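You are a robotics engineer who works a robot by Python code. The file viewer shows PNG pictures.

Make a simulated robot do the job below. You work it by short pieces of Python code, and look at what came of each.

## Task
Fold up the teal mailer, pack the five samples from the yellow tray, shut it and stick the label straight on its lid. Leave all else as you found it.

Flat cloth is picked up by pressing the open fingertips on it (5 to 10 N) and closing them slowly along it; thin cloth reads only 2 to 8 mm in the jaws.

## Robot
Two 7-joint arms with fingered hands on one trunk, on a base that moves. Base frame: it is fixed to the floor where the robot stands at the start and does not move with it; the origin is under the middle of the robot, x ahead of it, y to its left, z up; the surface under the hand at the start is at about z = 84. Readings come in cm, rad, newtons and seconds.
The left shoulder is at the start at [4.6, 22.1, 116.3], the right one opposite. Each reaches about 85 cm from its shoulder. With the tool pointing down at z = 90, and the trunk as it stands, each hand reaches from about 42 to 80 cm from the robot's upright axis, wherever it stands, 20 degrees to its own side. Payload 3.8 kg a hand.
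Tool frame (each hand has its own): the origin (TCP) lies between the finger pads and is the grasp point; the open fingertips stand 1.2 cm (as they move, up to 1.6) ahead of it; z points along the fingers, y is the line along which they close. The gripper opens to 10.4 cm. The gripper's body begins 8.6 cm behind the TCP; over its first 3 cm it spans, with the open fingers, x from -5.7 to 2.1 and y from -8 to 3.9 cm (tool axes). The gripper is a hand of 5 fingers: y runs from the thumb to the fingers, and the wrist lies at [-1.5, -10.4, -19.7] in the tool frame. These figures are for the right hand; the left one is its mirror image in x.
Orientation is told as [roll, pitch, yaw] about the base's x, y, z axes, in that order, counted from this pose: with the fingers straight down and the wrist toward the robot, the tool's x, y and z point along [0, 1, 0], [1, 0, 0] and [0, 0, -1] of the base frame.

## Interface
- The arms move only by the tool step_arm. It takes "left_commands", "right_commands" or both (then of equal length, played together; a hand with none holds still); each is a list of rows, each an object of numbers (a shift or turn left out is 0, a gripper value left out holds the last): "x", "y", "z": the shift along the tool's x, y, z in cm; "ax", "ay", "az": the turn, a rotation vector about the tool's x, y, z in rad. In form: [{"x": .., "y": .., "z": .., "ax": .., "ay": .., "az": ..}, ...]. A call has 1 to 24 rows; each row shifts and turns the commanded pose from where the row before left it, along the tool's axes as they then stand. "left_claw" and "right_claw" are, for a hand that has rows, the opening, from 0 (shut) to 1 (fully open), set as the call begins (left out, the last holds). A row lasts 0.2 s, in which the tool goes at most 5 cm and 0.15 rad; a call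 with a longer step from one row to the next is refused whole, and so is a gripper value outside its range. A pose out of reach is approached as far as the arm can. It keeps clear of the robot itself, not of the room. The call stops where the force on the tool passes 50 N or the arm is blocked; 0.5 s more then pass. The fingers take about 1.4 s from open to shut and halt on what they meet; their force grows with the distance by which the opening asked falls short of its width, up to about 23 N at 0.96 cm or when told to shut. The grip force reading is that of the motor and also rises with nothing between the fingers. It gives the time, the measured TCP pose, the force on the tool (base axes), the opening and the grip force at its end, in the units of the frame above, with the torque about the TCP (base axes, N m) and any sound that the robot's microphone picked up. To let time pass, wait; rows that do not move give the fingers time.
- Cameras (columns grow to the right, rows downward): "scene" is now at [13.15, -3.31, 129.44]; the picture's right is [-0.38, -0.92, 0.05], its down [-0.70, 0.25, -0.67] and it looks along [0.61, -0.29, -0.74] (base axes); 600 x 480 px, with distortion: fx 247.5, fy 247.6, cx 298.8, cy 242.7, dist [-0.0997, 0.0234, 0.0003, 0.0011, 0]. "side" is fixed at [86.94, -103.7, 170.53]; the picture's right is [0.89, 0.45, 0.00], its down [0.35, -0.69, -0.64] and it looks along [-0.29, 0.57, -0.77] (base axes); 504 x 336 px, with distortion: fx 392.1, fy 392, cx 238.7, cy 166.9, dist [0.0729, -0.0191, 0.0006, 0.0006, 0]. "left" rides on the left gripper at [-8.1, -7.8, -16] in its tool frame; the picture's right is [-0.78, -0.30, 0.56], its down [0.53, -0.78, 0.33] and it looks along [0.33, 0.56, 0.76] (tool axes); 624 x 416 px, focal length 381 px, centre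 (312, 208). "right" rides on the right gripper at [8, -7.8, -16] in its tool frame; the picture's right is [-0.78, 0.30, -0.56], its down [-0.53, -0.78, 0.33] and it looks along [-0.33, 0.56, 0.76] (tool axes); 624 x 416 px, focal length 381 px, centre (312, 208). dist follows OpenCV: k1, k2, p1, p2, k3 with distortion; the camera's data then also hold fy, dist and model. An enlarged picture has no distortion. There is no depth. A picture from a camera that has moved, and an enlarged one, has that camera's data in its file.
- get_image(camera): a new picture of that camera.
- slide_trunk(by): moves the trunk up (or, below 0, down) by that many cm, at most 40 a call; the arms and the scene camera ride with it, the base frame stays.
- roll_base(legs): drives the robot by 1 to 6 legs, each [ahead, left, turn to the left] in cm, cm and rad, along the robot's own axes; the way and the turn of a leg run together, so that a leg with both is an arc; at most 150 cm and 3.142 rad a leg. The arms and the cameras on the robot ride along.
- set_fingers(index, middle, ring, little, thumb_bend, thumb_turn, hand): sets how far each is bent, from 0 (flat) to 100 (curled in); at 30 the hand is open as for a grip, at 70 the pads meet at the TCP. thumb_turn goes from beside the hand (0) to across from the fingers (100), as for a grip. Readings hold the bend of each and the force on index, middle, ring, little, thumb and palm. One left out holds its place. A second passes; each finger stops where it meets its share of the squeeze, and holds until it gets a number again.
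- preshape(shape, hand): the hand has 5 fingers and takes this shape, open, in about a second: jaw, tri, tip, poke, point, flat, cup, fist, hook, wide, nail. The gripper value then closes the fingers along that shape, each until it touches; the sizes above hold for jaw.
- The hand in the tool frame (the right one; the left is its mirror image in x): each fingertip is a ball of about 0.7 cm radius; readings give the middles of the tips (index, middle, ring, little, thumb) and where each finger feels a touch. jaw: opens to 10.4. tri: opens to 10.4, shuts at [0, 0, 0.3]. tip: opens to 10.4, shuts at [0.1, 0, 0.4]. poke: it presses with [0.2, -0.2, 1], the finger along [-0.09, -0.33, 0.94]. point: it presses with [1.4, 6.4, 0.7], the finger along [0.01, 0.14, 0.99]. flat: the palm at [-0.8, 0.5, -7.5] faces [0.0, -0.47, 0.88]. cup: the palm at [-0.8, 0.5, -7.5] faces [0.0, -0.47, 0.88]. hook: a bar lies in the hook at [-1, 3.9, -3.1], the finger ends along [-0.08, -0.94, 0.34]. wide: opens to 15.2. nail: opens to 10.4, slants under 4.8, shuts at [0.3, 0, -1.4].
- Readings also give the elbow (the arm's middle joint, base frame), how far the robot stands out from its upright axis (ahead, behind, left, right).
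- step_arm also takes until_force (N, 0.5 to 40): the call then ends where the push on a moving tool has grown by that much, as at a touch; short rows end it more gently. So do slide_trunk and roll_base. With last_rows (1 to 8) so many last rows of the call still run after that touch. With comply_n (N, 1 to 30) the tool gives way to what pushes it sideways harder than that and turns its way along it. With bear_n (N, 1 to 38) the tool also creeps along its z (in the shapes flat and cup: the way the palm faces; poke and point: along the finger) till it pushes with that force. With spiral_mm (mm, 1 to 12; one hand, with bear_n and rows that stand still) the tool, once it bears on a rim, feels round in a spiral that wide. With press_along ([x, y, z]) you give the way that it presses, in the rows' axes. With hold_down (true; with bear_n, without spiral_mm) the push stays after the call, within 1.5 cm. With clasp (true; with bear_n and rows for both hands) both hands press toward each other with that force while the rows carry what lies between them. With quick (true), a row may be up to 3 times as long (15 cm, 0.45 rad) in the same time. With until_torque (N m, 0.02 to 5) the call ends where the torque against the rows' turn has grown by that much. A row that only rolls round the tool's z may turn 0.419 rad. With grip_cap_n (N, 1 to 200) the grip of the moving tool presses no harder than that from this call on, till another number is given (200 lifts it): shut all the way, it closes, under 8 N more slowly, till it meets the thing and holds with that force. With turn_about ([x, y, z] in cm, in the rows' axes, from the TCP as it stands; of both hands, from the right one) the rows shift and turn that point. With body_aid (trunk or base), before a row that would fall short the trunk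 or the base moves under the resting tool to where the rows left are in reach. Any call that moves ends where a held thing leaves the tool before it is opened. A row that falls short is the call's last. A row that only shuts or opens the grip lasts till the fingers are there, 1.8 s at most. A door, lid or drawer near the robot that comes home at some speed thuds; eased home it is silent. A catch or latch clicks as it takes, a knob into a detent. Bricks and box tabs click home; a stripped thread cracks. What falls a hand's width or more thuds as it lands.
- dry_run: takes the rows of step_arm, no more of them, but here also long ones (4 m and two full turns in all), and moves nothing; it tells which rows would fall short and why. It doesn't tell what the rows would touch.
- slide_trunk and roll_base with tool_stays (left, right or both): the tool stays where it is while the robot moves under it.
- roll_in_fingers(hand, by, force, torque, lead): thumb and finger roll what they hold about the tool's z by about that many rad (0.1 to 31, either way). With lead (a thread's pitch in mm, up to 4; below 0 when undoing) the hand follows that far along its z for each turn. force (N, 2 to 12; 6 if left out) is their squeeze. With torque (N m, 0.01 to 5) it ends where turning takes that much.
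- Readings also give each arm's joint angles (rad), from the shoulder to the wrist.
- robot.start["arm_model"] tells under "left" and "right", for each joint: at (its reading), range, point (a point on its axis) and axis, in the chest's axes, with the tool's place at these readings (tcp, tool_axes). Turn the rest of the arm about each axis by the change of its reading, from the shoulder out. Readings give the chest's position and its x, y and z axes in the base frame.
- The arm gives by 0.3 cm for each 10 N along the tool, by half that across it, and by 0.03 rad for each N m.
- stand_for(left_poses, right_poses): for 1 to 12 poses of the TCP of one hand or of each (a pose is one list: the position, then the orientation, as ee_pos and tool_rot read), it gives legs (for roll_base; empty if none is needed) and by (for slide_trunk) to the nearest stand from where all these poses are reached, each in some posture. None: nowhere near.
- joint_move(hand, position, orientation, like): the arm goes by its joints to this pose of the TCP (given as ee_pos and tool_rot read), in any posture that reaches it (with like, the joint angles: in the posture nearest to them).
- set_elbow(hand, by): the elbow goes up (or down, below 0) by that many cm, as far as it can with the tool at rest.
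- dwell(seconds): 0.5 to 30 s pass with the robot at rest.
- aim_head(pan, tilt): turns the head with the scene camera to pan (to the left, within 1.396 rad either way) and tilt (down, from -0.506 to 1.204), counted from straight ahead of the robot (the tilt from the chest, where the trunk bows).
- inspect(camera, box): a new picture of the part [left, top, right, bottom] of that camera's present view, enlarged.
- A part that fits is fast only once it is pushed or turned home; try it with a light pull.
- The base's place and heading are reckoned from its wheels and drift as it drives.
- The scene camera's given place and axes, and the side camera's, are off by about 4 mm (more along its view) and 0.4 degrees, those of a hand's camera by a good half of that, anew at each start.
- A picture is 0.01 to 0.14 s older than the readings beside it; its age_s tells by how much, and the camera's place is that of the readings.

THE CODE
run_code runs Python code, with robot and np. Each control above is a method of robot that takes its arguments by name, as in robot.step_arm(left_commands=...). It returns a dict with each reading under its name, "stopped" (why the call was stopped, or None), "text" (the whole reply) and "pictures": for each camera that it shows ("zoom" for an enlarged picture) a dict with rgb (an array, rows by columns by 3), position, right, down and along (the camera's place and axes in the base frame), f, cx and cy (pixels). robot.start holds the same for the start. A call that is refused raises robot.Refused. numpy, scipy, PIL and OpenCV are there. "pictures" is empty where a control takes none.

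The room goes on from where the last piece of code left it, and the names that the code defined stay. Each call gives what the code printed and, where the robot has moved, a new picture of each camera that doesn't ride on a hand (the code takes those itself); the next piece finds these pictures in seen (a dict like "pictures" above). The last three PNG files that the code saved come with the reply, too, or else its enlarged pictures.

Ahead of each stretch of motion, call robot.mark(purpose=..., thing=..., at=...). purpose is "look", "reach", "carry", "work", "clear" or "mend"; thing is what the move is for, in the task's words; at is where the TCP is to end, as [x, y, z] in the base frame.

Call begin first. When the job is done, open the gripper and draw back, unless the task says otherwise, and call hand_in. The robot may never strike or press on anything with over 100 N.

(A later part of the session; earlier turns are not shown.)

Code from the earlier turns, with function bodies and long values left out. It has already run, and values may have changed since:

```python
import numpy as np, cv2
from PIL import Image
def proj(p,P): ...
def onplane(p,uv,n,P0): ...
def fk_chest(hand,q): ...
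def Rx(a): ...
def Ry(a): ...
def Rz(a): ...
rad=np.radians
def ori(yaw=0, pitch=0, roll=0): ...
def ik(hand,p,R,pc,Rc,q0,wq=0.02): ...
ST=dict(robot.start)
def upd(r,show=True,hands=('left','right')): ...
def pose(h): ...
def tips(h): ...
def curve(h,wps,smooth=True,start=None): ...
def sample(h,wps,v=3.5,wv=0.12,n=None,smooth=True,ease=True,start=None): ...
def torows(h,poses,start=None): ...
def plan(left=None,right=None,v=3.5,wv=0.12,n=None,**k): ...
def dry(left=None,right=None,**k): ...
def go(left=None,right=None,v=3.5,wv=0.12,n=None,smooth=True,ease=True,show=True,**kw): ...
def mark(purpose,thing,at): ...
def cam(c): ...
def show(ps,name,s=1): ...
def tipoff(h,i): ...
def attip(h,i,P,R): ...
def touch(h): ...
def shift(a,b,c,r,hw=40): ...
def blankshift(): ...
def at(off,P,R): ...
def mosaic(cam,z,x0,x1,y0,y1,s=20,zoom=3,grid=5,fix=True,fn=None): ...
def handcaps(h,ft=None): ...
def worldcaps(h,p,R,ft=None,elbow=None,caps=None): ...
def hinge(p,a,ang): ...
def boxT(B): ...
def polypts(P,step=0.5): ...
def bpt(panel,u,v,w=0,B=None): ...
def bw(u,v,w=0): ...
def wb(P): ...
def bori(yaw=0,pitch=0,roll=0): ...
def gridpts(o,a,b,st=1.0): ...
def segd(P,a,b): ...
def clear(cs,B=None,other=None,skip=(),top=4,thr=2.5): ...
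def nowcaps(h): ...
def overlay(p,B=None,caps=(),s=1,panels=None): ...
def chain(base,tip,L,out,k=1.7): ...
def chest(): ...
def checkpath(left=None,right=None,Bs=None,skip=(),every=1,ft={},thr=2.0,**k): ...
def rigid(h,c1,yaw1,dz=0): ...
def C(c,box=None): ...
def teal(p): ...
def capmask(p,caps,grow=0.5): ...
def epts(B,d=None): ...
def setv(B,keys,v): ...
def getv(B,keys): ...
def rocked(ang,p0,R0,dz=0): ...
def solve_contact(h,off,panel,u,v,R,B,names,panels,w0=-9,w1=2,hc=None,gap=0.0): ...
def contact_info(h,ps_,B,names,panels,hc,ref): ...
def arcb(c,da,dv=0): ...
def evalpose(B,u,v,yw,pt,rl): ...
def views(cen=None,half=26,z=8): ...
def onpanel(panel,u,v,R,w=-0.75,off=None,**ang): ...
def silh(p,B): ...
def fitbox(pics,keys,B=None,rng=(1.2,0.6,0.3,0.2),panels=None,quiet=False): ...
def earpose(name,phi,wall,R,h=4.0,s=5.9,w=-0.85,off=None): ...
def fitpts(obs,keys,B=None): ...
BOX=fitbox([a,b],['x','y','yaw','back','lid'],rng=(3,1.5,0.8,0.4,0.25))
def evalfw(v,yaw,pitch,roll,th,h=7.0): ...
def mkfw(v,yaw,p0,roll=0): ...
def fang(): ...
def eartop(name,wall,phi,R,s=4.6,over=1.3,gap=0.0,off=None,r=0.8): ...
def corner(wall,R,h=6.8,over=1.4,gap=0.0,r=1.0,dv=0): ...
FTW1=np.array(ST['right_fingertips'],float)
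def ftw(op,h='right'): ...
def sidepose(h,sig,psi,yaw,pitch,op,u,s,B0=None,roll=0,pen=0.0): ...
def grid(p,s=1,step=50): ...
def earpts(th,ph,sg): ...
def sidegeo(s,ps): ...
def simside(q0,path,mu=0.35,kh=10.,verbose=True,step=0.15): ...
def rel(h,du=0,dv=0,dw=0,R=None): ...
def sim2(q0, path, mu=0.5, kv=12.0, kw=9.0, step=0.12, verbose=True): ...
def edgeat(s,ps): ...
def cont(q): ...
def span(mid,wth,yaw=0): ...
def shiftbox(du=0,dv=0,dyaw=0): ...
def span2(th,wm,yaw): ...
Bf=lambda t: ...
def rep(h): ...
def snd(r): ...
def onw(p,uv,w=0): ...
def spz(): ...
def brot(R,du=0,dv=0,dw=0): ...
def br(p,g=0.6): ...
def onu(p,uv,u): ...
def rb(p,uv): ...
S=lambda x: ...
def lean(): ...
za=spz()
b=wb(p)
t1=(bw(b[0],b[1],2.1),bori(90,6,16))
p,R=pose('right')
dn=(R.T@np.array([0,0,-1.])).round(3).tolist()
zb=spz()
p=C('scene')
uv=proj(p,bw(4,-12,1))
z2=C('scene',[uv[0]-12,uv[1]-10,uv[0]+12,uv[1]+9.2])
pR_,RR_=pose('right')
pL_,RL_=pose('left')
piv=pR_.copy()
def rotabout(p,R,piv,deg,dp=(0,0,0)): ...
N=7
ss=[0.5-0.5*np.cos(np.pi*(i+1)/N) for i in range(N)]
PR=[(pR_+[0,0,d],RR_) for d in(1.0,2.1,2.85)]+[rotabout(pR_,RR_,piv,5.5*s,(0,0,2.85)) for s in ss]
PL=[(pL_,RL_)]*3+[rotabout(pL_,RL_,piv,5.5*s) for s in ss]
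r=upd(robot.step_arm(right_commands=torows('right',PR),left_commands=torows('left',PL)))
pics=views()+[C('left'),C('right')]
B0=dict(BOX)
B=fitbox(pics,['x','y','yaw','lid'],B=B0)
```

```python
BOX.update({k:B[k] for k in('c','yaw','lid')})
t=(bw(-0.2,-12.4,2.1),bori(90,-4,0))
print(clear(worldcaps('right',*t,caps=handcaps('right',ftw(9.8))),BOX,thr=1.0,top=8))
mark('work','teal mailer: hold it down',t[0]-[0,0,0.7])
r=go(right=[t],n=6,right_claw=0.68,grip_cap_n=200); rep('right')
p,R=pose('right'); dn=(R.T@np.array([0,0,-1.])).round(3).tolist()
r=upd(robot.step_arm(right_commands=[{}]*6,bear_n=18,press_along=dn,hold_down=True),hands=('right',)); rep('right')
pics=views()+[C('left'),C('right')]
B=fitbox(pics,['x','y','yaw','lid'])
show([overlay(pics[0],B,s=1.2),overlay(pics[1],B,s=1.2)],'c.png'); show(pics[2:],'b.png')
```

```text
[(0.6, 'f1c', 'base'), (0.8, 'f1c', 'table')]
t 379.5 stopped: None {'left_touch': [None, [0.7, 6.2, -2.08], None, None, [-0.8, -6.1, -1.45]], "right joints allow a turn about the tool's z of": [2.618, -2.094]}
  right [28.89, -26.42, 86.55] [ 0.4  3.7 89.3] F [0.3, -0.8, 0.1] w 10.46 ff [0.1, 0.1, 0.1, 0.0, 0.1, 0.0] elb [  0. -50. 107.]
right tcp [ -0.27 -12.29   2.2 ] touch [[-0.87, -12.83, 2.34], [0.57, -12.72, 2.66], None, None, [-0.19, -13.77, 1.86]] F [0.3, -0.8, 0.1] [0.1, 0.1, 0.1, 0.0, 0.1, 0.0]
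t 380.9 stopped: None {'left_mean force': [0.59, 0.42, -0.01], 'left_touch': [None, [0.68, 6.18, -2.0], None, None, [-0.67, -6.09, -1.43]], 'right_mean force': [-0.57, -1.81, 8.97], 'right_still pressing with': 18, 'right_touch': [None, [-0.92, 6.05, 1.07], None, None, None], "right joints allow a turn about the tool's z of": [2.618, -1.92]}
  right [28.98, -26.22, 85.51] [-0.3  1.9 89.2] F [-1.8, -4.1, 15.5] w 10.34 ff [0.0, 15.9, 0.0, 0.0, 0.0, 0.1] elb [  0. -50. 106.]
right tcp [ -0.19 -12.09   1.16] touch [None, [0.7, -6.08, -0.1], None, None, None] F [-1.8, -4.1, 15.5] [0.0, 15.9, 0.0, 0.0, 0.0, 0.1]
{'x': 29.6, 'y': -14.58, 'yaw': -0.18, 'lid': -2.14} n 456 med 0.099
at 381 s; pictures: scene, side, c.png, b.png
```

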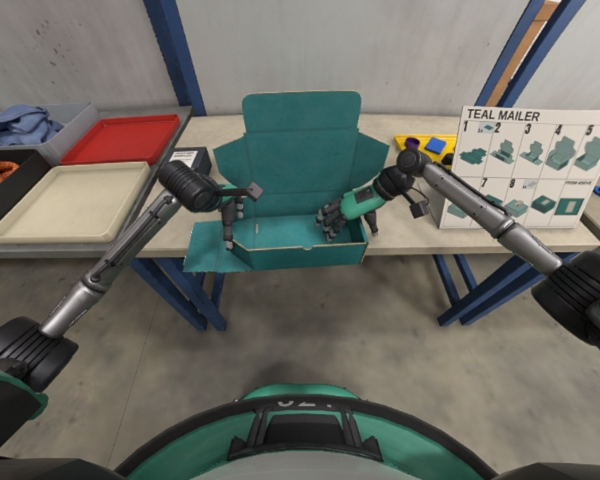

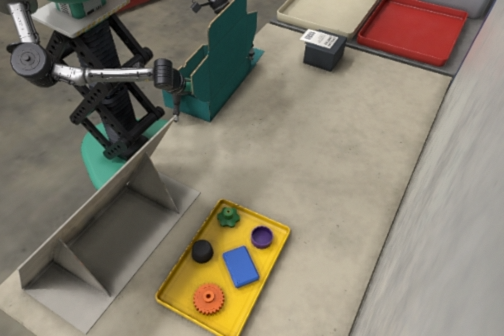

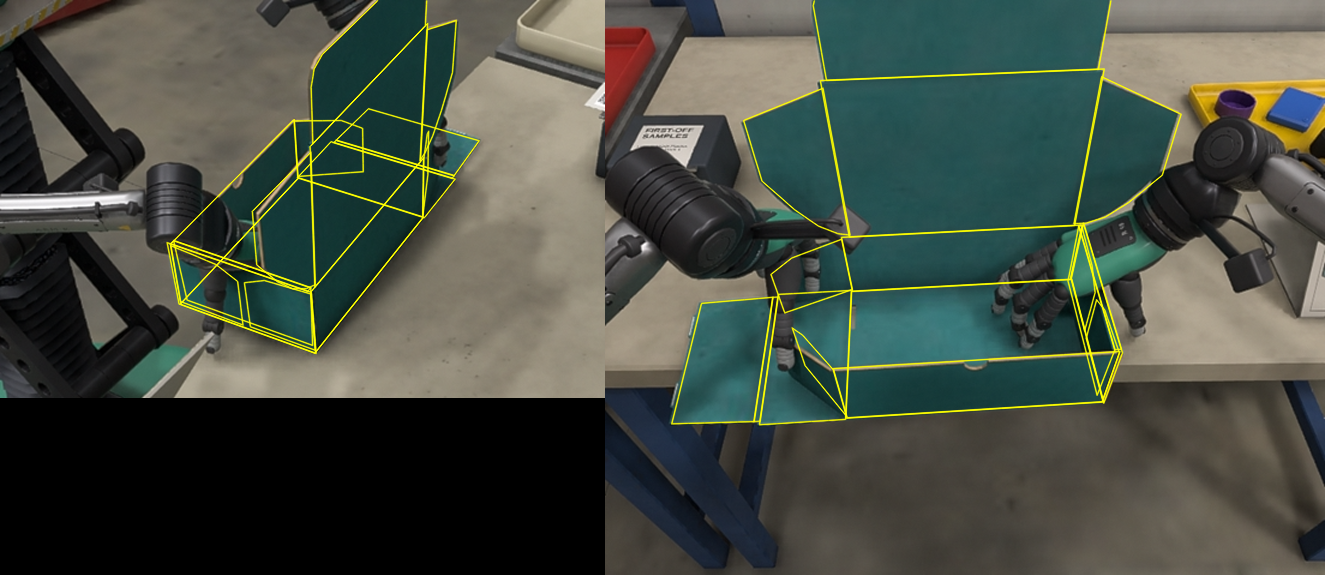

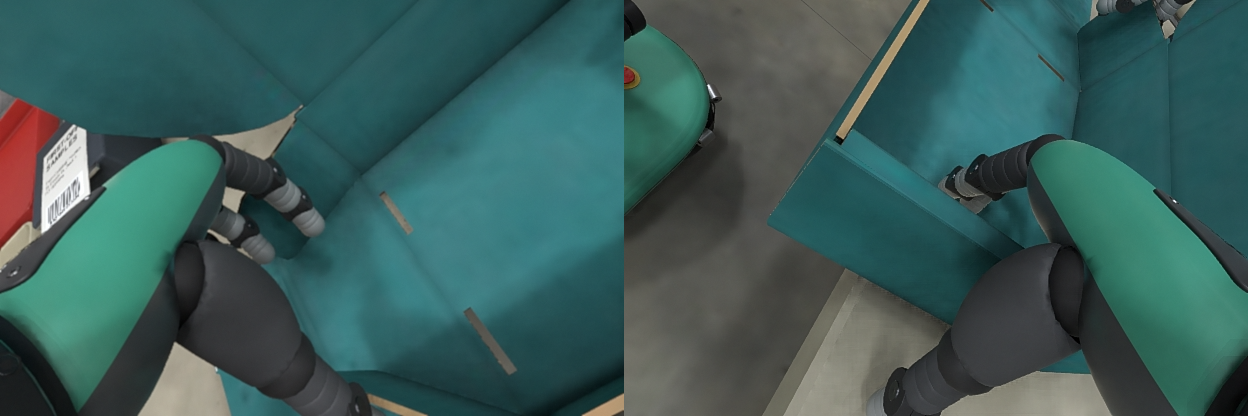

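```python
BOX.update({k:B[k] for k in('c','yaw','lid')}); BOX.update(efL=38,ebL=16,front=88,back=88,lid=0)
print(FTW1, wb(pose('left')[0]))
def chk(h,t,op,Bk=None,skip=(),thr=1.0):
    ft=ftw(op,h); cs=worldcaps(h,*t,caps=handcaps(h,ft)); pc,Rc=chest(); q,e,el,wr=ik(h,*t,pc,Rc,np.array(ST[h+'_joint angles']))
    cs=worldcaps(h,*t,elbow=el,caps=handcaps(h,ft))
    print(wb(t[0]).round(1),'op',op,'idx',wb(t[0]+t[1]@ft[0]).round(1),'th',wb(t[0]+t[1]@ft[4]).round(1),clear(cs,Bk or BOX,other=nowcaps('left' if h=='right' else 'right'),skip=skip,thr=thr,top=6),'ik',round(e,2),q.round(2))
for op in(10,13,15): chk('left',(bw(0.2,18.3,9.2),bori(0,0)),op)
for w in(7,5.5,4.2): chk('left',(bw(0.2,17.3,w),bori(0,0)),15)
for op,v,w,ph in[(12,17,4.8,30),(9.2,16.5,5.2,50),(9.2,13.9,5.2,90),(9.2,10,5.2,145),(9.2,8,5.2,158),(11,8.3,5.0,170)]:
    chk('left',(bw(-0.1,v,w),bori(0,0)),op,dict(BOX,efL=max(ph,38),ebL=ph))
```

```text
[[ 0.6   8.31 -1.41]
 [-1.05  7.91 -1.1 ]
 [-2.91  7.76 -1.29]
 [-4.67  7.12 -3.02]
 [-0.06 -8.18 -1.31]] [ 1.251 16.661  5.65 ]
[ 0.2 18.3  9.2] op 10 idx [ 5.9 17.7  8.9] th [-5.6 18.3  9. ] [(0.9, 'thc', 'efL')] ik 0.0 [ 0.52  0.66 -0.55  2.1   0.39 -1.57  0.79]
[ 0.2 18.3  9.2] op 13 idx [ 7.5 17.7  9.9] th [-7.  18.3  9.9] [] ik 0.0 [ 0.52  0.66 -0.55  2.1   0.39 -1.57  0.79]
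[ 0.2 18.3  9.2] op 15 idx [ 8.5 17.7 10.6] th [-8.  18.4 10.5] [(0.2, 'f0b', 'fL')] ik 0.0 [ 0.52  0.66 -0.55  2.1   0.39 -1.57  0.79]
[ 0.2 17.3  7. ] op 15 idx [ 8.5 16.7  8.4] th [-8.  17.4  8.3] [(0.3, 'f0c', 'ebL'), (0.5, 'f0b', 'fL')] ik 0.0 [ 0.5   0.64 -0.59  2.07  0.34 -1.53  0.8 ]
[ 0.2 17.3  5.5] op 15 idx [ 8.5 16.7  6.9] th [-8.  17.4  6.8] [(-0.3, 'f0c', 'ebL'), (0.9, 'thb', 'efL')] ik 0.0 [ 0.47  0.64 -0.6   2.05  0.32 -1.49  0.81]
[ 0.2 17.3  4.2] op 15 idx [ 8.5 16.7  5.6] th [-8.  17.4  5.5] [(-0.9, 'f0b', 'ebL'), (0.2, 'thb', 'efL')] ik 0.0 [ 0.45  0.64 -0.61  2.03  0.3  -1.46  0.81]
[-0.1 17.   4.8] op 12 idx [ 6.6 16.4  5.1] th [-6.9 17.   5.1] [(-1.1, 'thb', 'efL'), (-0.7, 'f0b', 'ebL')] ik 0.0 [ 0.46  0.64 -0.61  2.05  0.3  -1.48  0.82]
[-0.1 16.5  5.2] op 9.2 idx [ 5.2 15.9  4.9] th [-5.5 16.5  5. ] [(-1.1, 'thb', 'efL'), (-0.8, 'f0b', 'ebL')] ik 0.0 [ 0.47  0.62 -0.61  2.05  0.3  -1.5   0.82]
[-0.1 13.9  5.2] op 9.2 idx [ 5.2 13.3  4.9] th [-5.5 13.9  5. ] [(-0.7, 'f0b', 'ebL'), (-0.4, 'thb', 'efL')] ik 0.0 [ 0.51  0.56 -0.67  2.02  0.25 -1.53  0.84]
[-0.1 10.   5.2] op 9.2 idx [5.2 9.4 4.9] th [-5.5 10.   5. ] [(-0.1, 'f0b', 'ebL'), (0.0, 'thc', 'efL')] ik 0.0 [ 0.57  0.46 -0.75  1.97  0.2  -1.57  0.89]
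[-0.1  8.   5.2] op 9.2 idx [5.2 7.4 4.9] th [-5.5  8.   5. ] [(0.1, 'f0b', 'ebL'), (0.1, 'thc', 'efL')] ik 0.0 [ 0.62  0.43 -0.81  1.93  0.19 -1.58  0.93]
[-0.1  8.3  5. ] op 11 idx [6.1 7.7 4.9] th [-6.4  8.3  5. ] [(0.4, 'thc', 'efL'), (0.6, 'f1b', 'ebL')] ik 0.0 [ 0.6   0.43 -0.79  1.94  0.18 -1.58  0.91]
at 381 s; pictures: none, as the robot has not moved
```

```python
print([j['range'] for j in robot.start['arm_model']['left']['joints']] if 'joints' in robot.start['arm_model']['left'] else robot.start['arm_model']['left'])
mark('reach','teal mailer: left ears',bw(0.8,17.3,4.6))
r=go(left=[(bw(0.9,17.2,8.0),bori(-2,0)),(bw(-0.1,18.4,9.3),bori(0,1))],v=1.3)
r=upd(robot.preshape(hand='left',shape='wide'),hands=('left','right'))
print(ST['left_fingertips'])
pics=views()+[C('left'),C('right')]
B=fitbox(pics,['x','y','yaw','back','front','efL','ebL'])
show([overlay(pics[0],B,s=1.2),overlay(pics[1],B,s=1.2)],'c.png'); show([overlay(pics[2],B),pics[3]],'b.png')
```

```text
{'at': [0.72623, 0.00663, -0.54594, 2.04413, -0.01902, -2.00364, 0.53809], 'range': [[-1.15192, 2.96706], [-0.40143, 2.56563], [-2.56563, 2.56563], [0.03491, 2.51327], [-2.86234, 2.86234], [-2.00713, 2.00713], [-3.00197, 3.00197]], 'point': [[3.98, 15.22, 0.02], [3.98, 22.12, 0.02], [9.8, 22.18, -6.53], [25.27, 20.78, -20.14], [30.69, 15.21, -12.49], [36.67, 4.84, 6.33], [40.5, 4.84, 2.38]], 'axis': [[0.0, -1.0, 0.0001], [0.7476, 0.0001, 0.6642], [-0.6642, -0.0066, 0.7476], [-0.3844, -0.8546, -0.3491], [-0.2679, 0.4651, -0.8437], [-0.3675, -0.8589, -0.3568], [-0.6961, -0.0003, 0.7179]], 'slides': [False, False, False, False, False, False, False], 'tcp': [49.48, 3.35, -11.95], 'tool_axes': [[-0.0004, 1.0, 0.0], [0.9923, 0.0004, 0.1239], [0.1239, 0.0001, -0.9923]]}
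t 382.0 stopped: stopped in row 4 (left hand): the held thing left the tool; the commanded pose is now the measured one {'left_touch': [None, [0.79, 6.35, 0.3], None, None, [-0.42, -6.99, 0.24]], 'right_still pressing with': 18, 'right_touch': [None, [-0.93, 5.96, 1.2], None, None, None], "left joints allow a turn about the tool's z of": [3.665, -0.873], 'stopped in row 4 (left hand)': 'the held thing left the tool; the commanded pose is now the measured one'}
  left [30.67, 2.56, 92.05] [ 0.4 -0.1 -3. ] F [0.5, 1.0, 3.1] w 8.74 ff [0.1, 0.5, 0.1, 0.1, 2.3, 0.1] elb [ -1.  27. 101.]
  off target left [ 1.12 -1.26 -1.6 ]
t 382.9 stopped: None {'left_touch': [None, [0.79, 8.56, -4.82], None, None, None], 'right_still pressing with': 18, 'right_touch': [None, [-0.95, 6.08, 1.12], None, None, None]}
  left [30.58, 2.5, 91.86] [ 0.3 -0.1 -3. ] F [-0.5, 1.1, 0.1] w 15.02 ff [0.0, 0.7, 0.0, 0.0, 0.0, 0.0] elb [ -1.  27. 101.]
  right [28.83, -26.32, 85.68] [-0.3  1.6 89.4] F [-3.7, -6.0, 17.3] w 10.48 ff [0.0, 17.5, 0.0, 0.0, 0.0, 0.0] elb [ -0. -49. 107.]
[[-0.55, 7.97, -1.29], [1.12, 8.26, -1.21], [2.73, 7.89, -1.46], [4.47, 7.3, -3.1], [0.11, -8.44, -1.39]]
{'x': 29.74, 'y': -14.27, 'yaw': -0.5, 'back': 84.46, 'front': 94.03, 'efL': 28.54, 'ebL': 6.03} n 514 med 0.091
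at 383 s; pictures: scene, side, c.png, b.png
```

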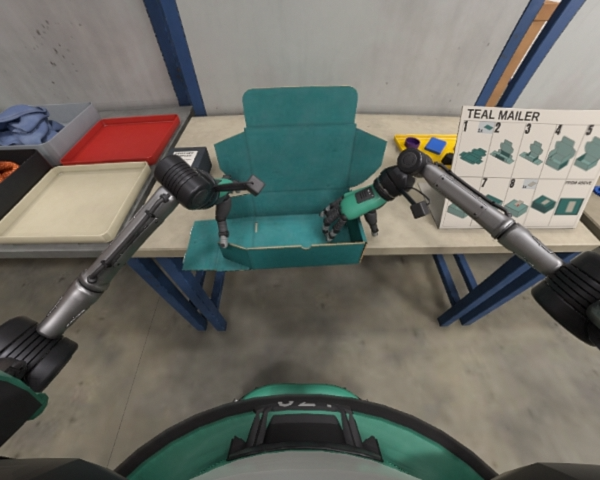

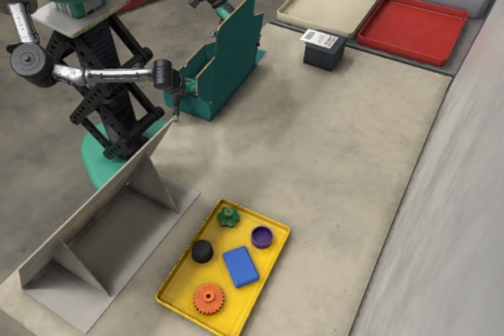

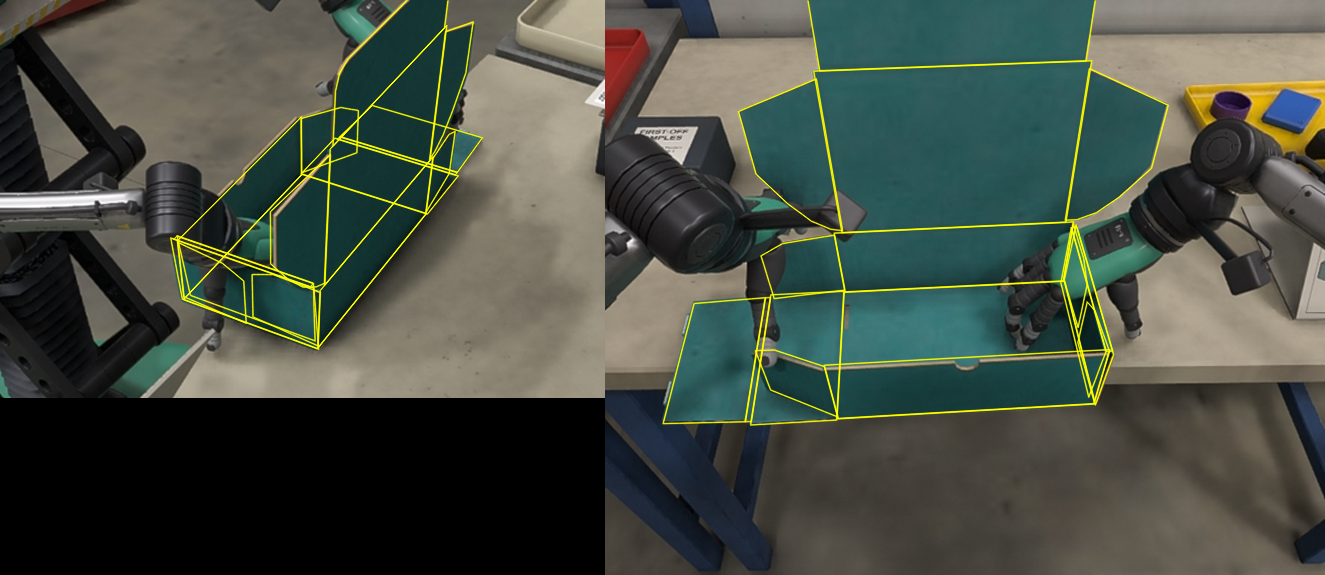

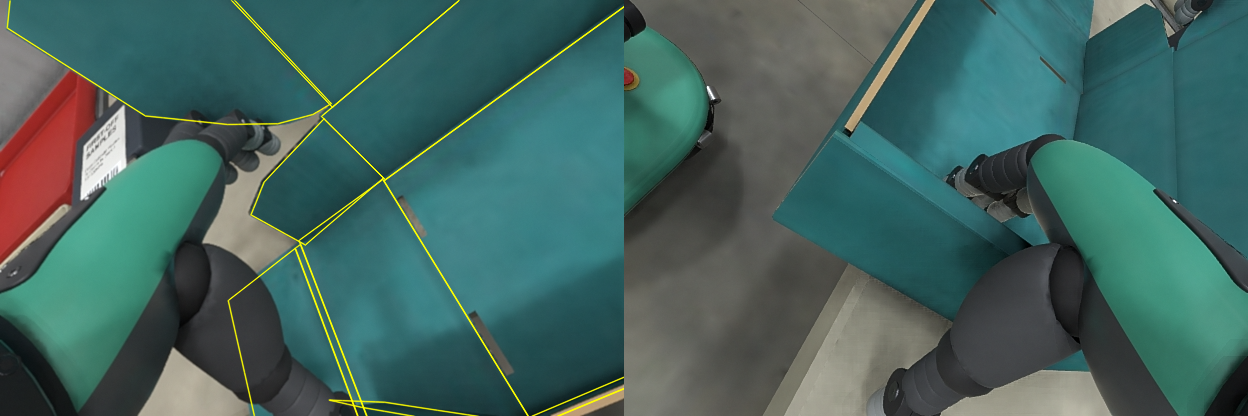

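```python
BOX.update({k:B[k] for k in('c','yaw','efL','ebL')}); BOX.update(back=87,front=89)
print(wb(pose('left')[0]))
Wd=[(bw(1.5,17.7,6.6),bori(-1,0)),(bw(1.2,17.3,4.6),bori(0,0))]
r=go(left=Wd,v=1.0); rep('left')
pics=views()+[C('left'),C('right')]
B=fitbox(pics,['x','y','yaw','back','efL','ebL'],B=dict(BOX,ebL=15,efL=35))
show([overlay(pics[0],B,s=1.2),overlay(pics[1],B,s=1.2)],'c.png'); show([overlay(pics[2],B),pics[3]],'b.png')
```

```text
[ 0.689 16.773  7.51 ]
t 384.7 stopped: None {'left_touch': [None, None, None, None, [-0.07, -6.44, -2.07]], 'right_still pressing with': 18, 'right_touch': [None, [-0.81, 6.3, 1.09], None, None, None], "left joints allow a turn about the tool's z of": [3.665, -0.873]}
  left [31.23, 3.25, 89.32] [-0.1  0.5 -1.1] F [2.5, 2.9, 6.4] w 15.19 ff [0.5, 0.0, 0.1, 0.0, 6.8, 0.1] elb [ -2.  27. 100.]
  off target left [0.13 0.23 0.37]
left tcp [ 1.33 17.53  4.97] touch [None, None, None, None, [-5.09, 17.53, 7.1]] F [2.5, 2.9, 6.4] [0.5, 0.0, 0.1, 0.0, 6.8, 0.1]
{'x': 29.77, 'y': -14.1, 'yaw': -0.89, 'back': 84.29, 'efL': 60.12, 'ebL': 10.07} n 429 med 0.104
at 385 s; pictures: scene, side, c.png, b.png
```

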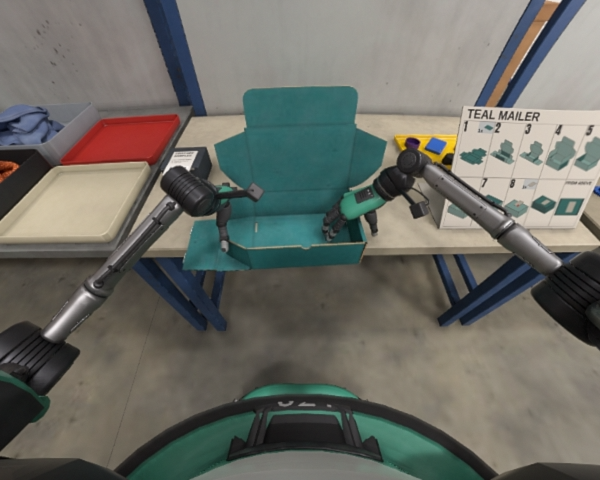

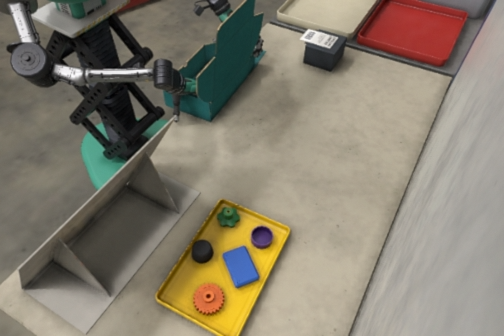

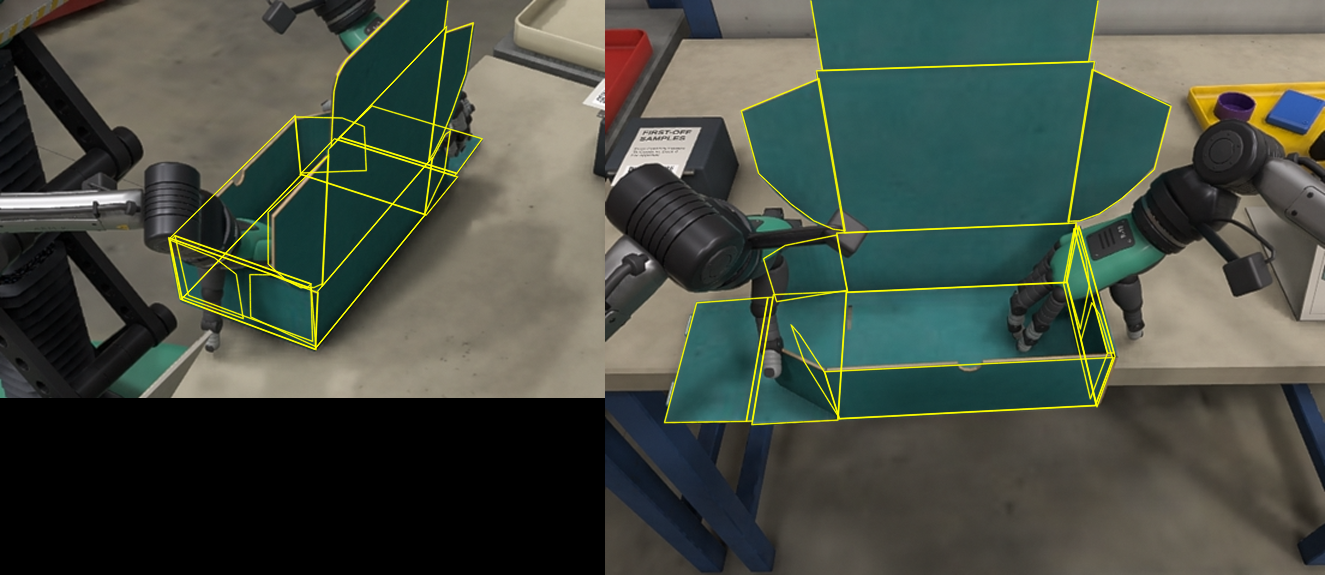

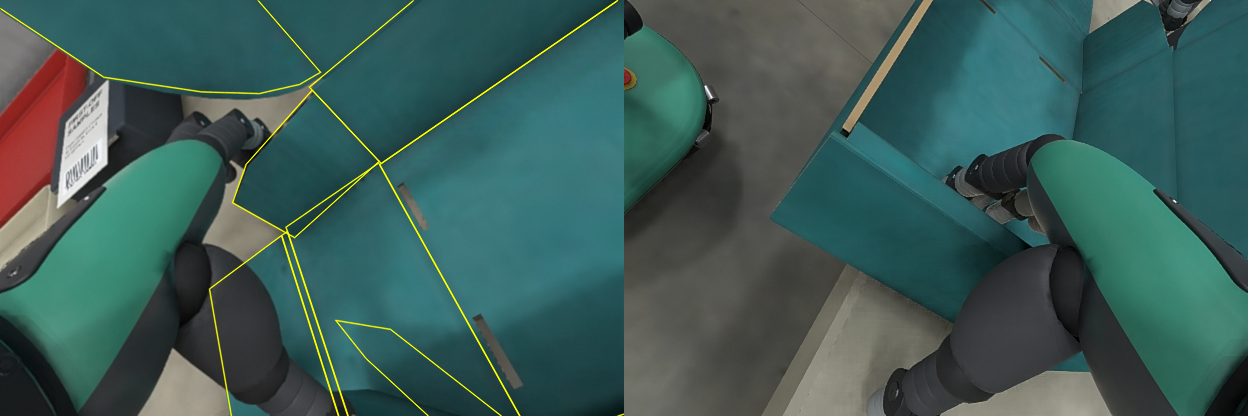

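```python
BOX.update({k:B[k] for k in('c','yaw')}); BOX.update(back=85,front=88)
mark('work','teal mailer: fold left ears in',bw(-0.1,8.3,5.8))
r=go(left=[(bw(0.2,16.6,6.1),bori(0,0)),(bw(-0.1,15.3,6.1),bori(0,0)),(bw(-0.1,13.6,6.0),bori(0,0))],n=7,left_claw=0.61,ease=False); rep('left')
pics=views()+[C('left'),C('right')]
show([pics[0],pics[1]],'c.png',s=1.2); show([pics[2],pics[3]],'b.png')
```

```text
t 386.7 stopped: None {'left_touch': [[-1.26, 4.95, -1.74], None, None, None, [-0.84, -3.6, -1.75]], 'right_still pressing with': 18, 'right_touch': [None, [-0.84, 6.17, 1.12], None, None, None], "left joints allow a turn about the tool's z of": [3.84, -1.222]}
  left [29.82, -0.66, 89.82] [-0.3 -0.3 -0.5] F [0.2, 2.7, -0.8] w 8.08 ff [1.2, 0.0, 0.0, 0.0, 1.1, 0.0] elb [-1. 25. 99.]
  off target left [-0.06 -0.16 -0.53]
left tcp [-0.16 13.44  5.47] touch [[4.79, 12.22, 7.24], None, None, None, [-3.76, 12.58, 7.21]] F [0.2, 2.7, -0.8] [1.2, 0.0, 0.0, 0.0, 1.1, 0.0]
at 387 s; pictures: scene, side, c.png, b.png
```

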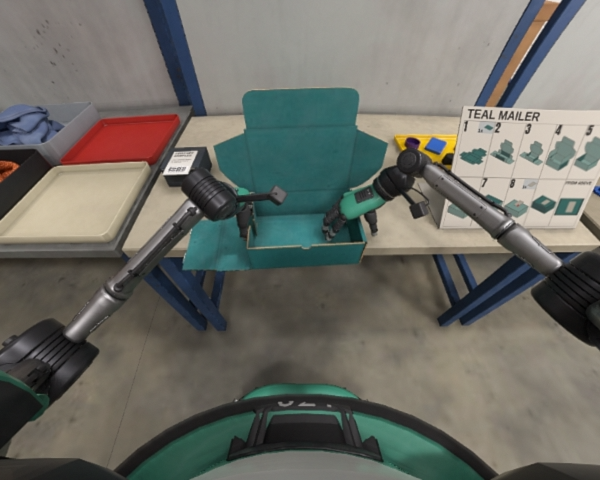

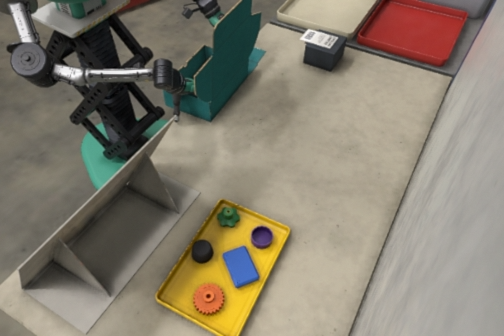

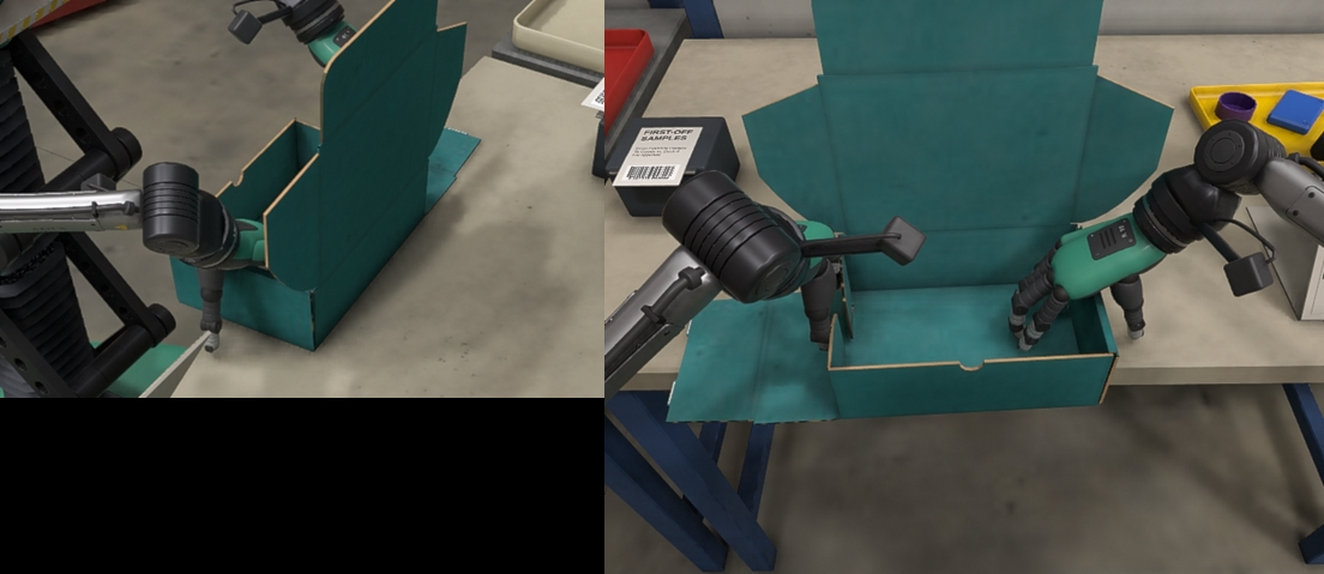

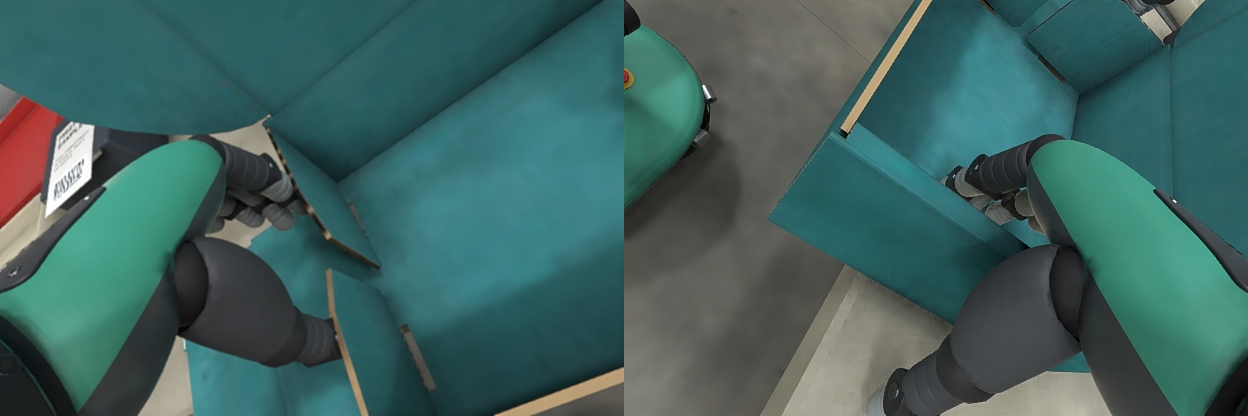

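```python
print(ST['left_fingertips'],ST['left_bend'])
r=go(left=[(bw(-0.25,11,5.6),bori(0,0)),(bw(-0.3,8.6,5.5),bori(0,0))],n=5,left_claw=0.66,ease=False); rep('left')
print(ST['left_fingertips'],ST['left_bend'])
pics=views()+[C('left'),C('right')]
show([pics[0],pics[1]],'c.png',s=1.2); show([pics[2],pics[3]],'b.png')
```

```text
[[-0.42, 4.79, 0.38], [1.08, 4.51, 0.41], [2.68, 5.59, 0.01], [4.26, 5.56, -1.74], [0.13, -2.82, 0.54]] [38.0, 40.0, 32.0, 33.0, 38.0, 100.0]
t 388.4 stopped: None {'left_touch': [[-1.14, 6.43, 0.59], None, None, None, [-0.53, -6.8, 0.71]], 'right_still pressing with': 18, 'right_touch': [None, [-0.77, 6.22, 1.12], None, None, None], "left joints allow a turn about the tool's z of": [3.84, -1.047]}
  left [29.61, -5.66, 89.97] [ 0.2  0.  -1.1] F [-0.4, 0.5, 0.7] w 10.57 ff [0.6, 0.0, 0.0, 0.1, 0.6, 0.0] elb [ 1. 21. 99.]
left tcp [-0.29  8.43  5.62] touch [[6.13, 7.27, 5.03], None, None, None, [-7.1, 7.93, 4.91]] F [-0.4, 0.5, 0.7] [0.6, 0.0, 0.0, 0.1, 0.6, 0.0]
[[-0.74, 5.8, 0.24], [1.09, 5.78, 0.47], [2.75, 5.74, 0.02], [4.26, 5.56, -1.74], [-0.2, -5.99, 0.15]] [32.0, 31.0, 32.0, 31.0, 33.0, 99.0]
at 388 s; pictures: scene, side, c.png, b.png
```

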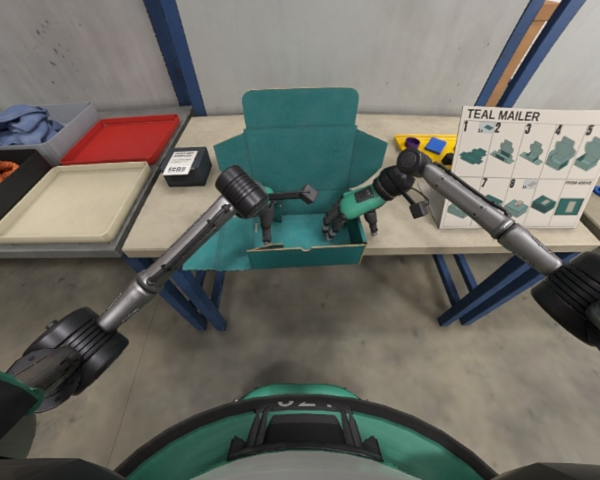

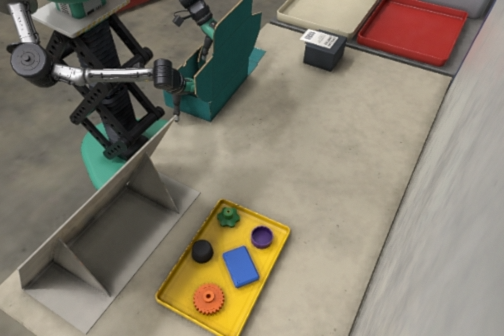

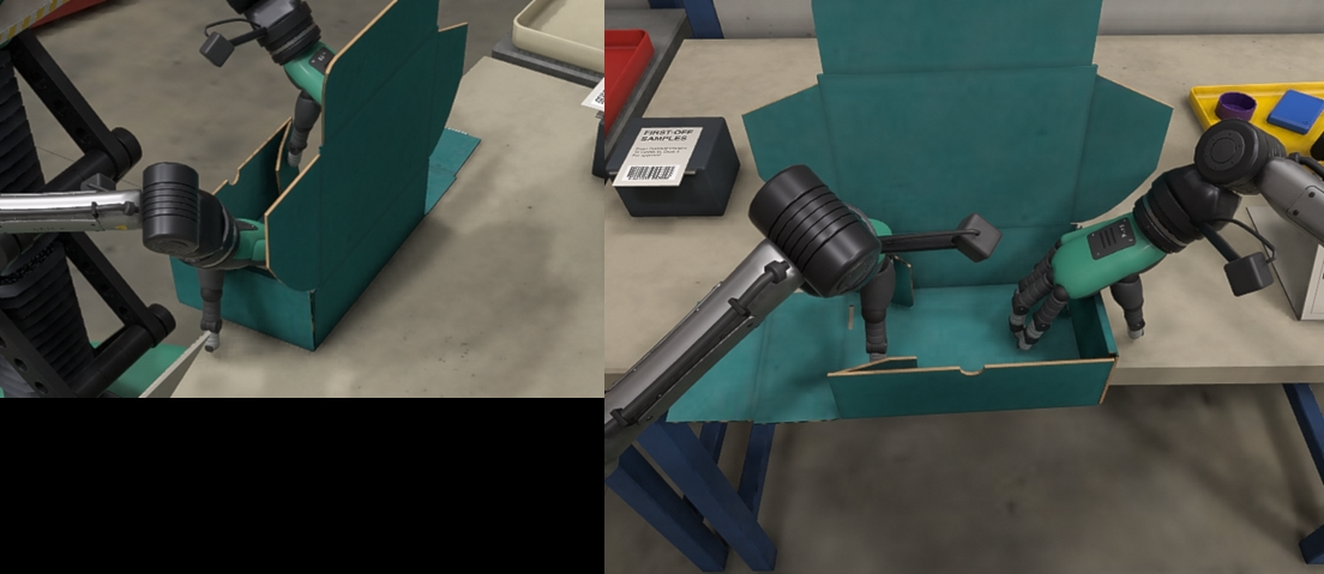

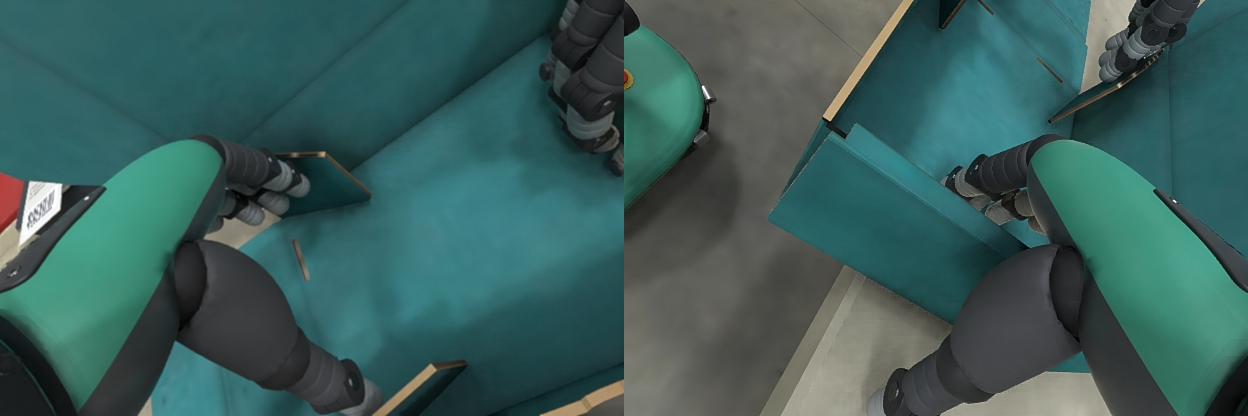

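```python
r=go(left=[(bw(0.1,8.3,5.0),bori(0,0))],n=3,left_claw=0.83,ease=False); rep('left'); print(ST['left_fingertips'])
pics=views()+[C('left'),C('right')]
show([pics[2],pics[3]],'b.png')
```

```text
t 389.5 stopped: None {'left_touch': [None, [1.07, 8.27, -1.96], None, None, [-0.41, -8.19, -0.3]], 'right_still pressing with': 18, 'right_touch': [None, [-0.79, 6.23, 1.06], None, None, None], "left joints allow a turn about the tool's z of": [3.84, -1.047]}
  left [29.98, -5.6, 89.25] [ 0.2 -0.1 -0.6] F [-1.3, -0.4, 0.5] w 13.09 ff [0.1, 2.0, 0.0, 0.0, 0.7, 0.0] elb [ 1. 21. 98.]
left tcp [0.08 8.5  4.9 ] touch [None, [8.34, 9.61, 6.87], None, None, [-8.11, 8.04, 5.19]] F [-1.3, -0.4, 0.5] [0.1, 2.0, 0.0, 0.0, 0.7, 0.0]
[[-0.6, 7.08, -0.53], [1.08, 6.98, -0.38], [2.74, 7.09, -0.61], [4.43, 6.74, -2.69], [-0.04, -7.36, -0.64]]
at 390 s; pictures: scene, side, b.png
```

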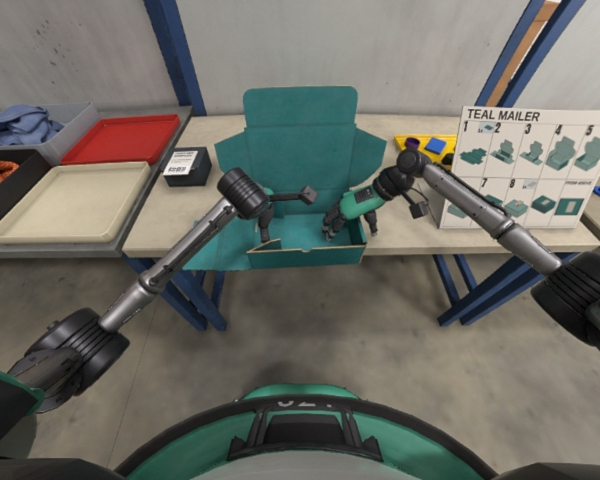

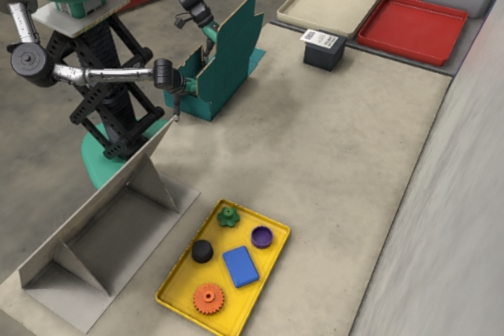

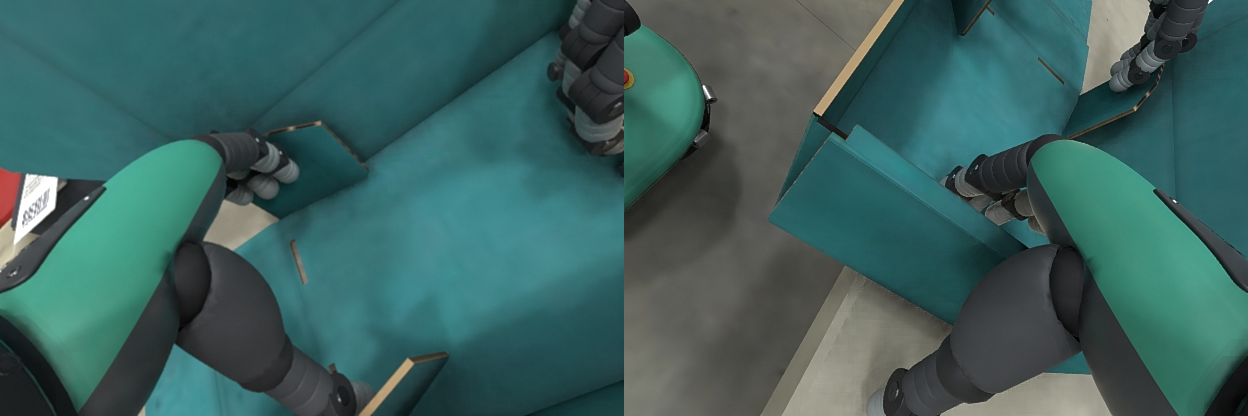

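```python
mark('clear','teal mailer: left ears',bw(-0.1,17,6))
r=go(left=[(bw(-0.1,10.5,5.6),bori(0,0)),(bw(-0.1,13.5,5.8),bori(0,0)),(bw(-0.1,16.8,5.9),bori(0,0))],n=9,left_claw=0.64,ease=False); rep('left')
pics=views()+[C('left'),C('right')]
B=fitbox(pics,['x','y','yaw','back','front','efL','ebL'],B=dict(BOX,ebL=88,efL=88,front=84))
show([overlay(pics[0],B,s=1.2),overlay(pics[1],B,s=1.2)],'c.png'); show([overlay(pics[2],B),pics[3]],'b.png',s=1.3)
```

```text
t 392.0 stopped: stopped in row 8 (left hand): the held thing left the tool; the commanded pose is now the measured one {'right_still pressing with': 18, 'right_touch': [None, [-0.86, 6.18, 1.15], None, None, None], "left joints allow a turn about the tool's z of": [3.84, -1.222], 'stopped in row 8 (left hand)': 'the held thing left the tool; the commanded pose is now the measured one'}
  left [29.83, -0.12, 90.31] [ 0.1 -0.2 -1.1] F [0.1, -0.1, 0.3] w 9.67 ff [0.3, 0.0, 0.0, 0.0, 0.0, 0.0] elb [-1. 25. 99.]
  off target left [-0.1  -2.82  0.06]
left tcp [-0.16 13.98  5.96] touch [None, [8.11, 15.02, 7.95], None, None, [-8.35, 13.59, 6.23]] F [0.1, -0.1, 0.3] [0.3, 0.0, 0.0, 0.0, 0.0, 0.0]
{'x': 29.82, 'y': -14.31, 'yaw': -0.95, 'back': 83.66, 'front': 88.14, 'efL': 96.55, 'ebL': 96.25} n 446 med 0.09
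at 392 s; pictures: scene, side, c.png, b.png
```

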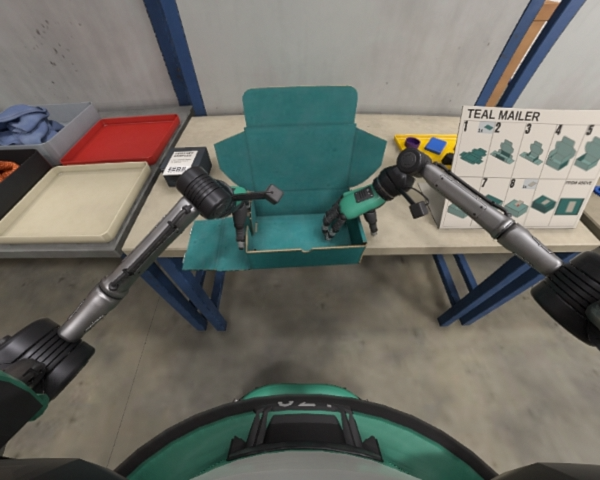

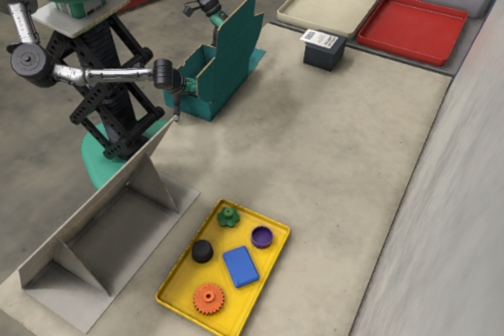

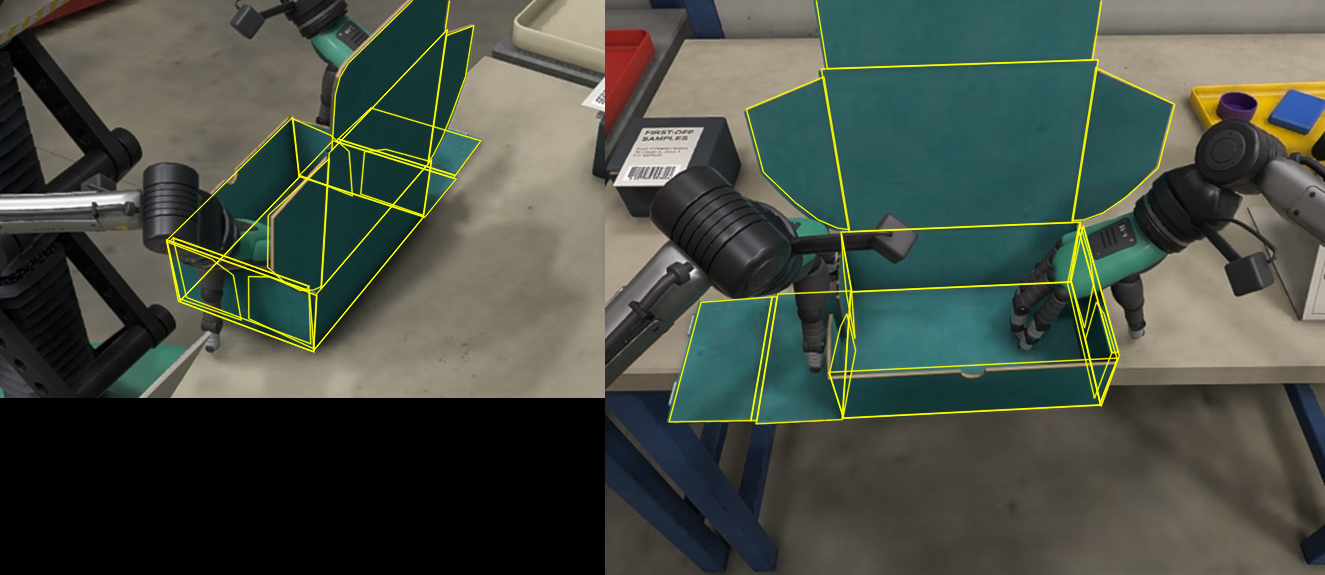

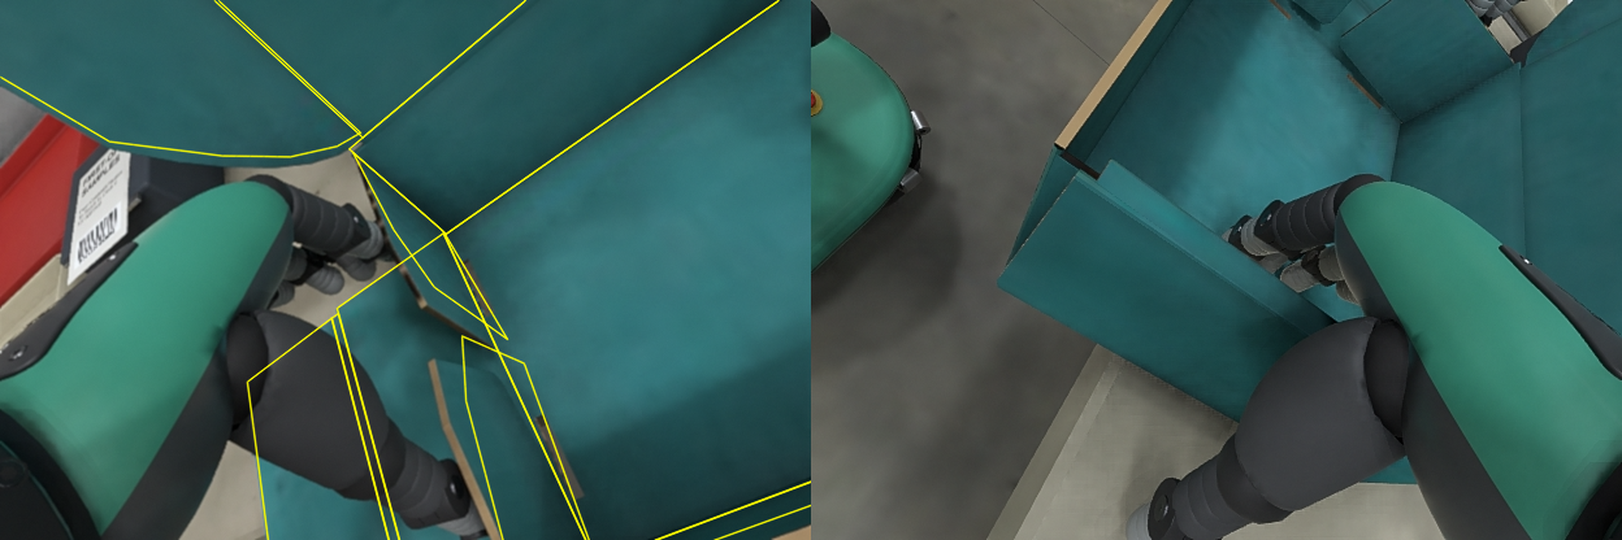

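```python
BOX.update({k:B[k] for k in('c','yaw','back')}); BOX.update(efL=86,ebL=91,front=84)
rr=C('right'); uv=proj(rr,bw(-8.5,-12.5,8.3)); z1=C('right',[uv[0]-52,uv[1]-35,uv[0]+52,uv[1]+35])
za=spz(); show([br(z1),br(za)],'c.png',s=1.3)
p=C('scene'); uv=proj(p,bw(8.3,-12.5,8.3)); z3=C('scene',[uv[0]-12,uv[1]-10,uv[0]+12,uv[1]+9.2])
uv=proj(p,bw(0,12.6,5)); z2=C('scene',[uv[0]-35,uv[1]-28,uv[0]+35,uv[1]+28])
show([br(z3),br(z2)],'b.png',s=1.3)
```

```text
at 392 s; pictures: c.png, b.png
```

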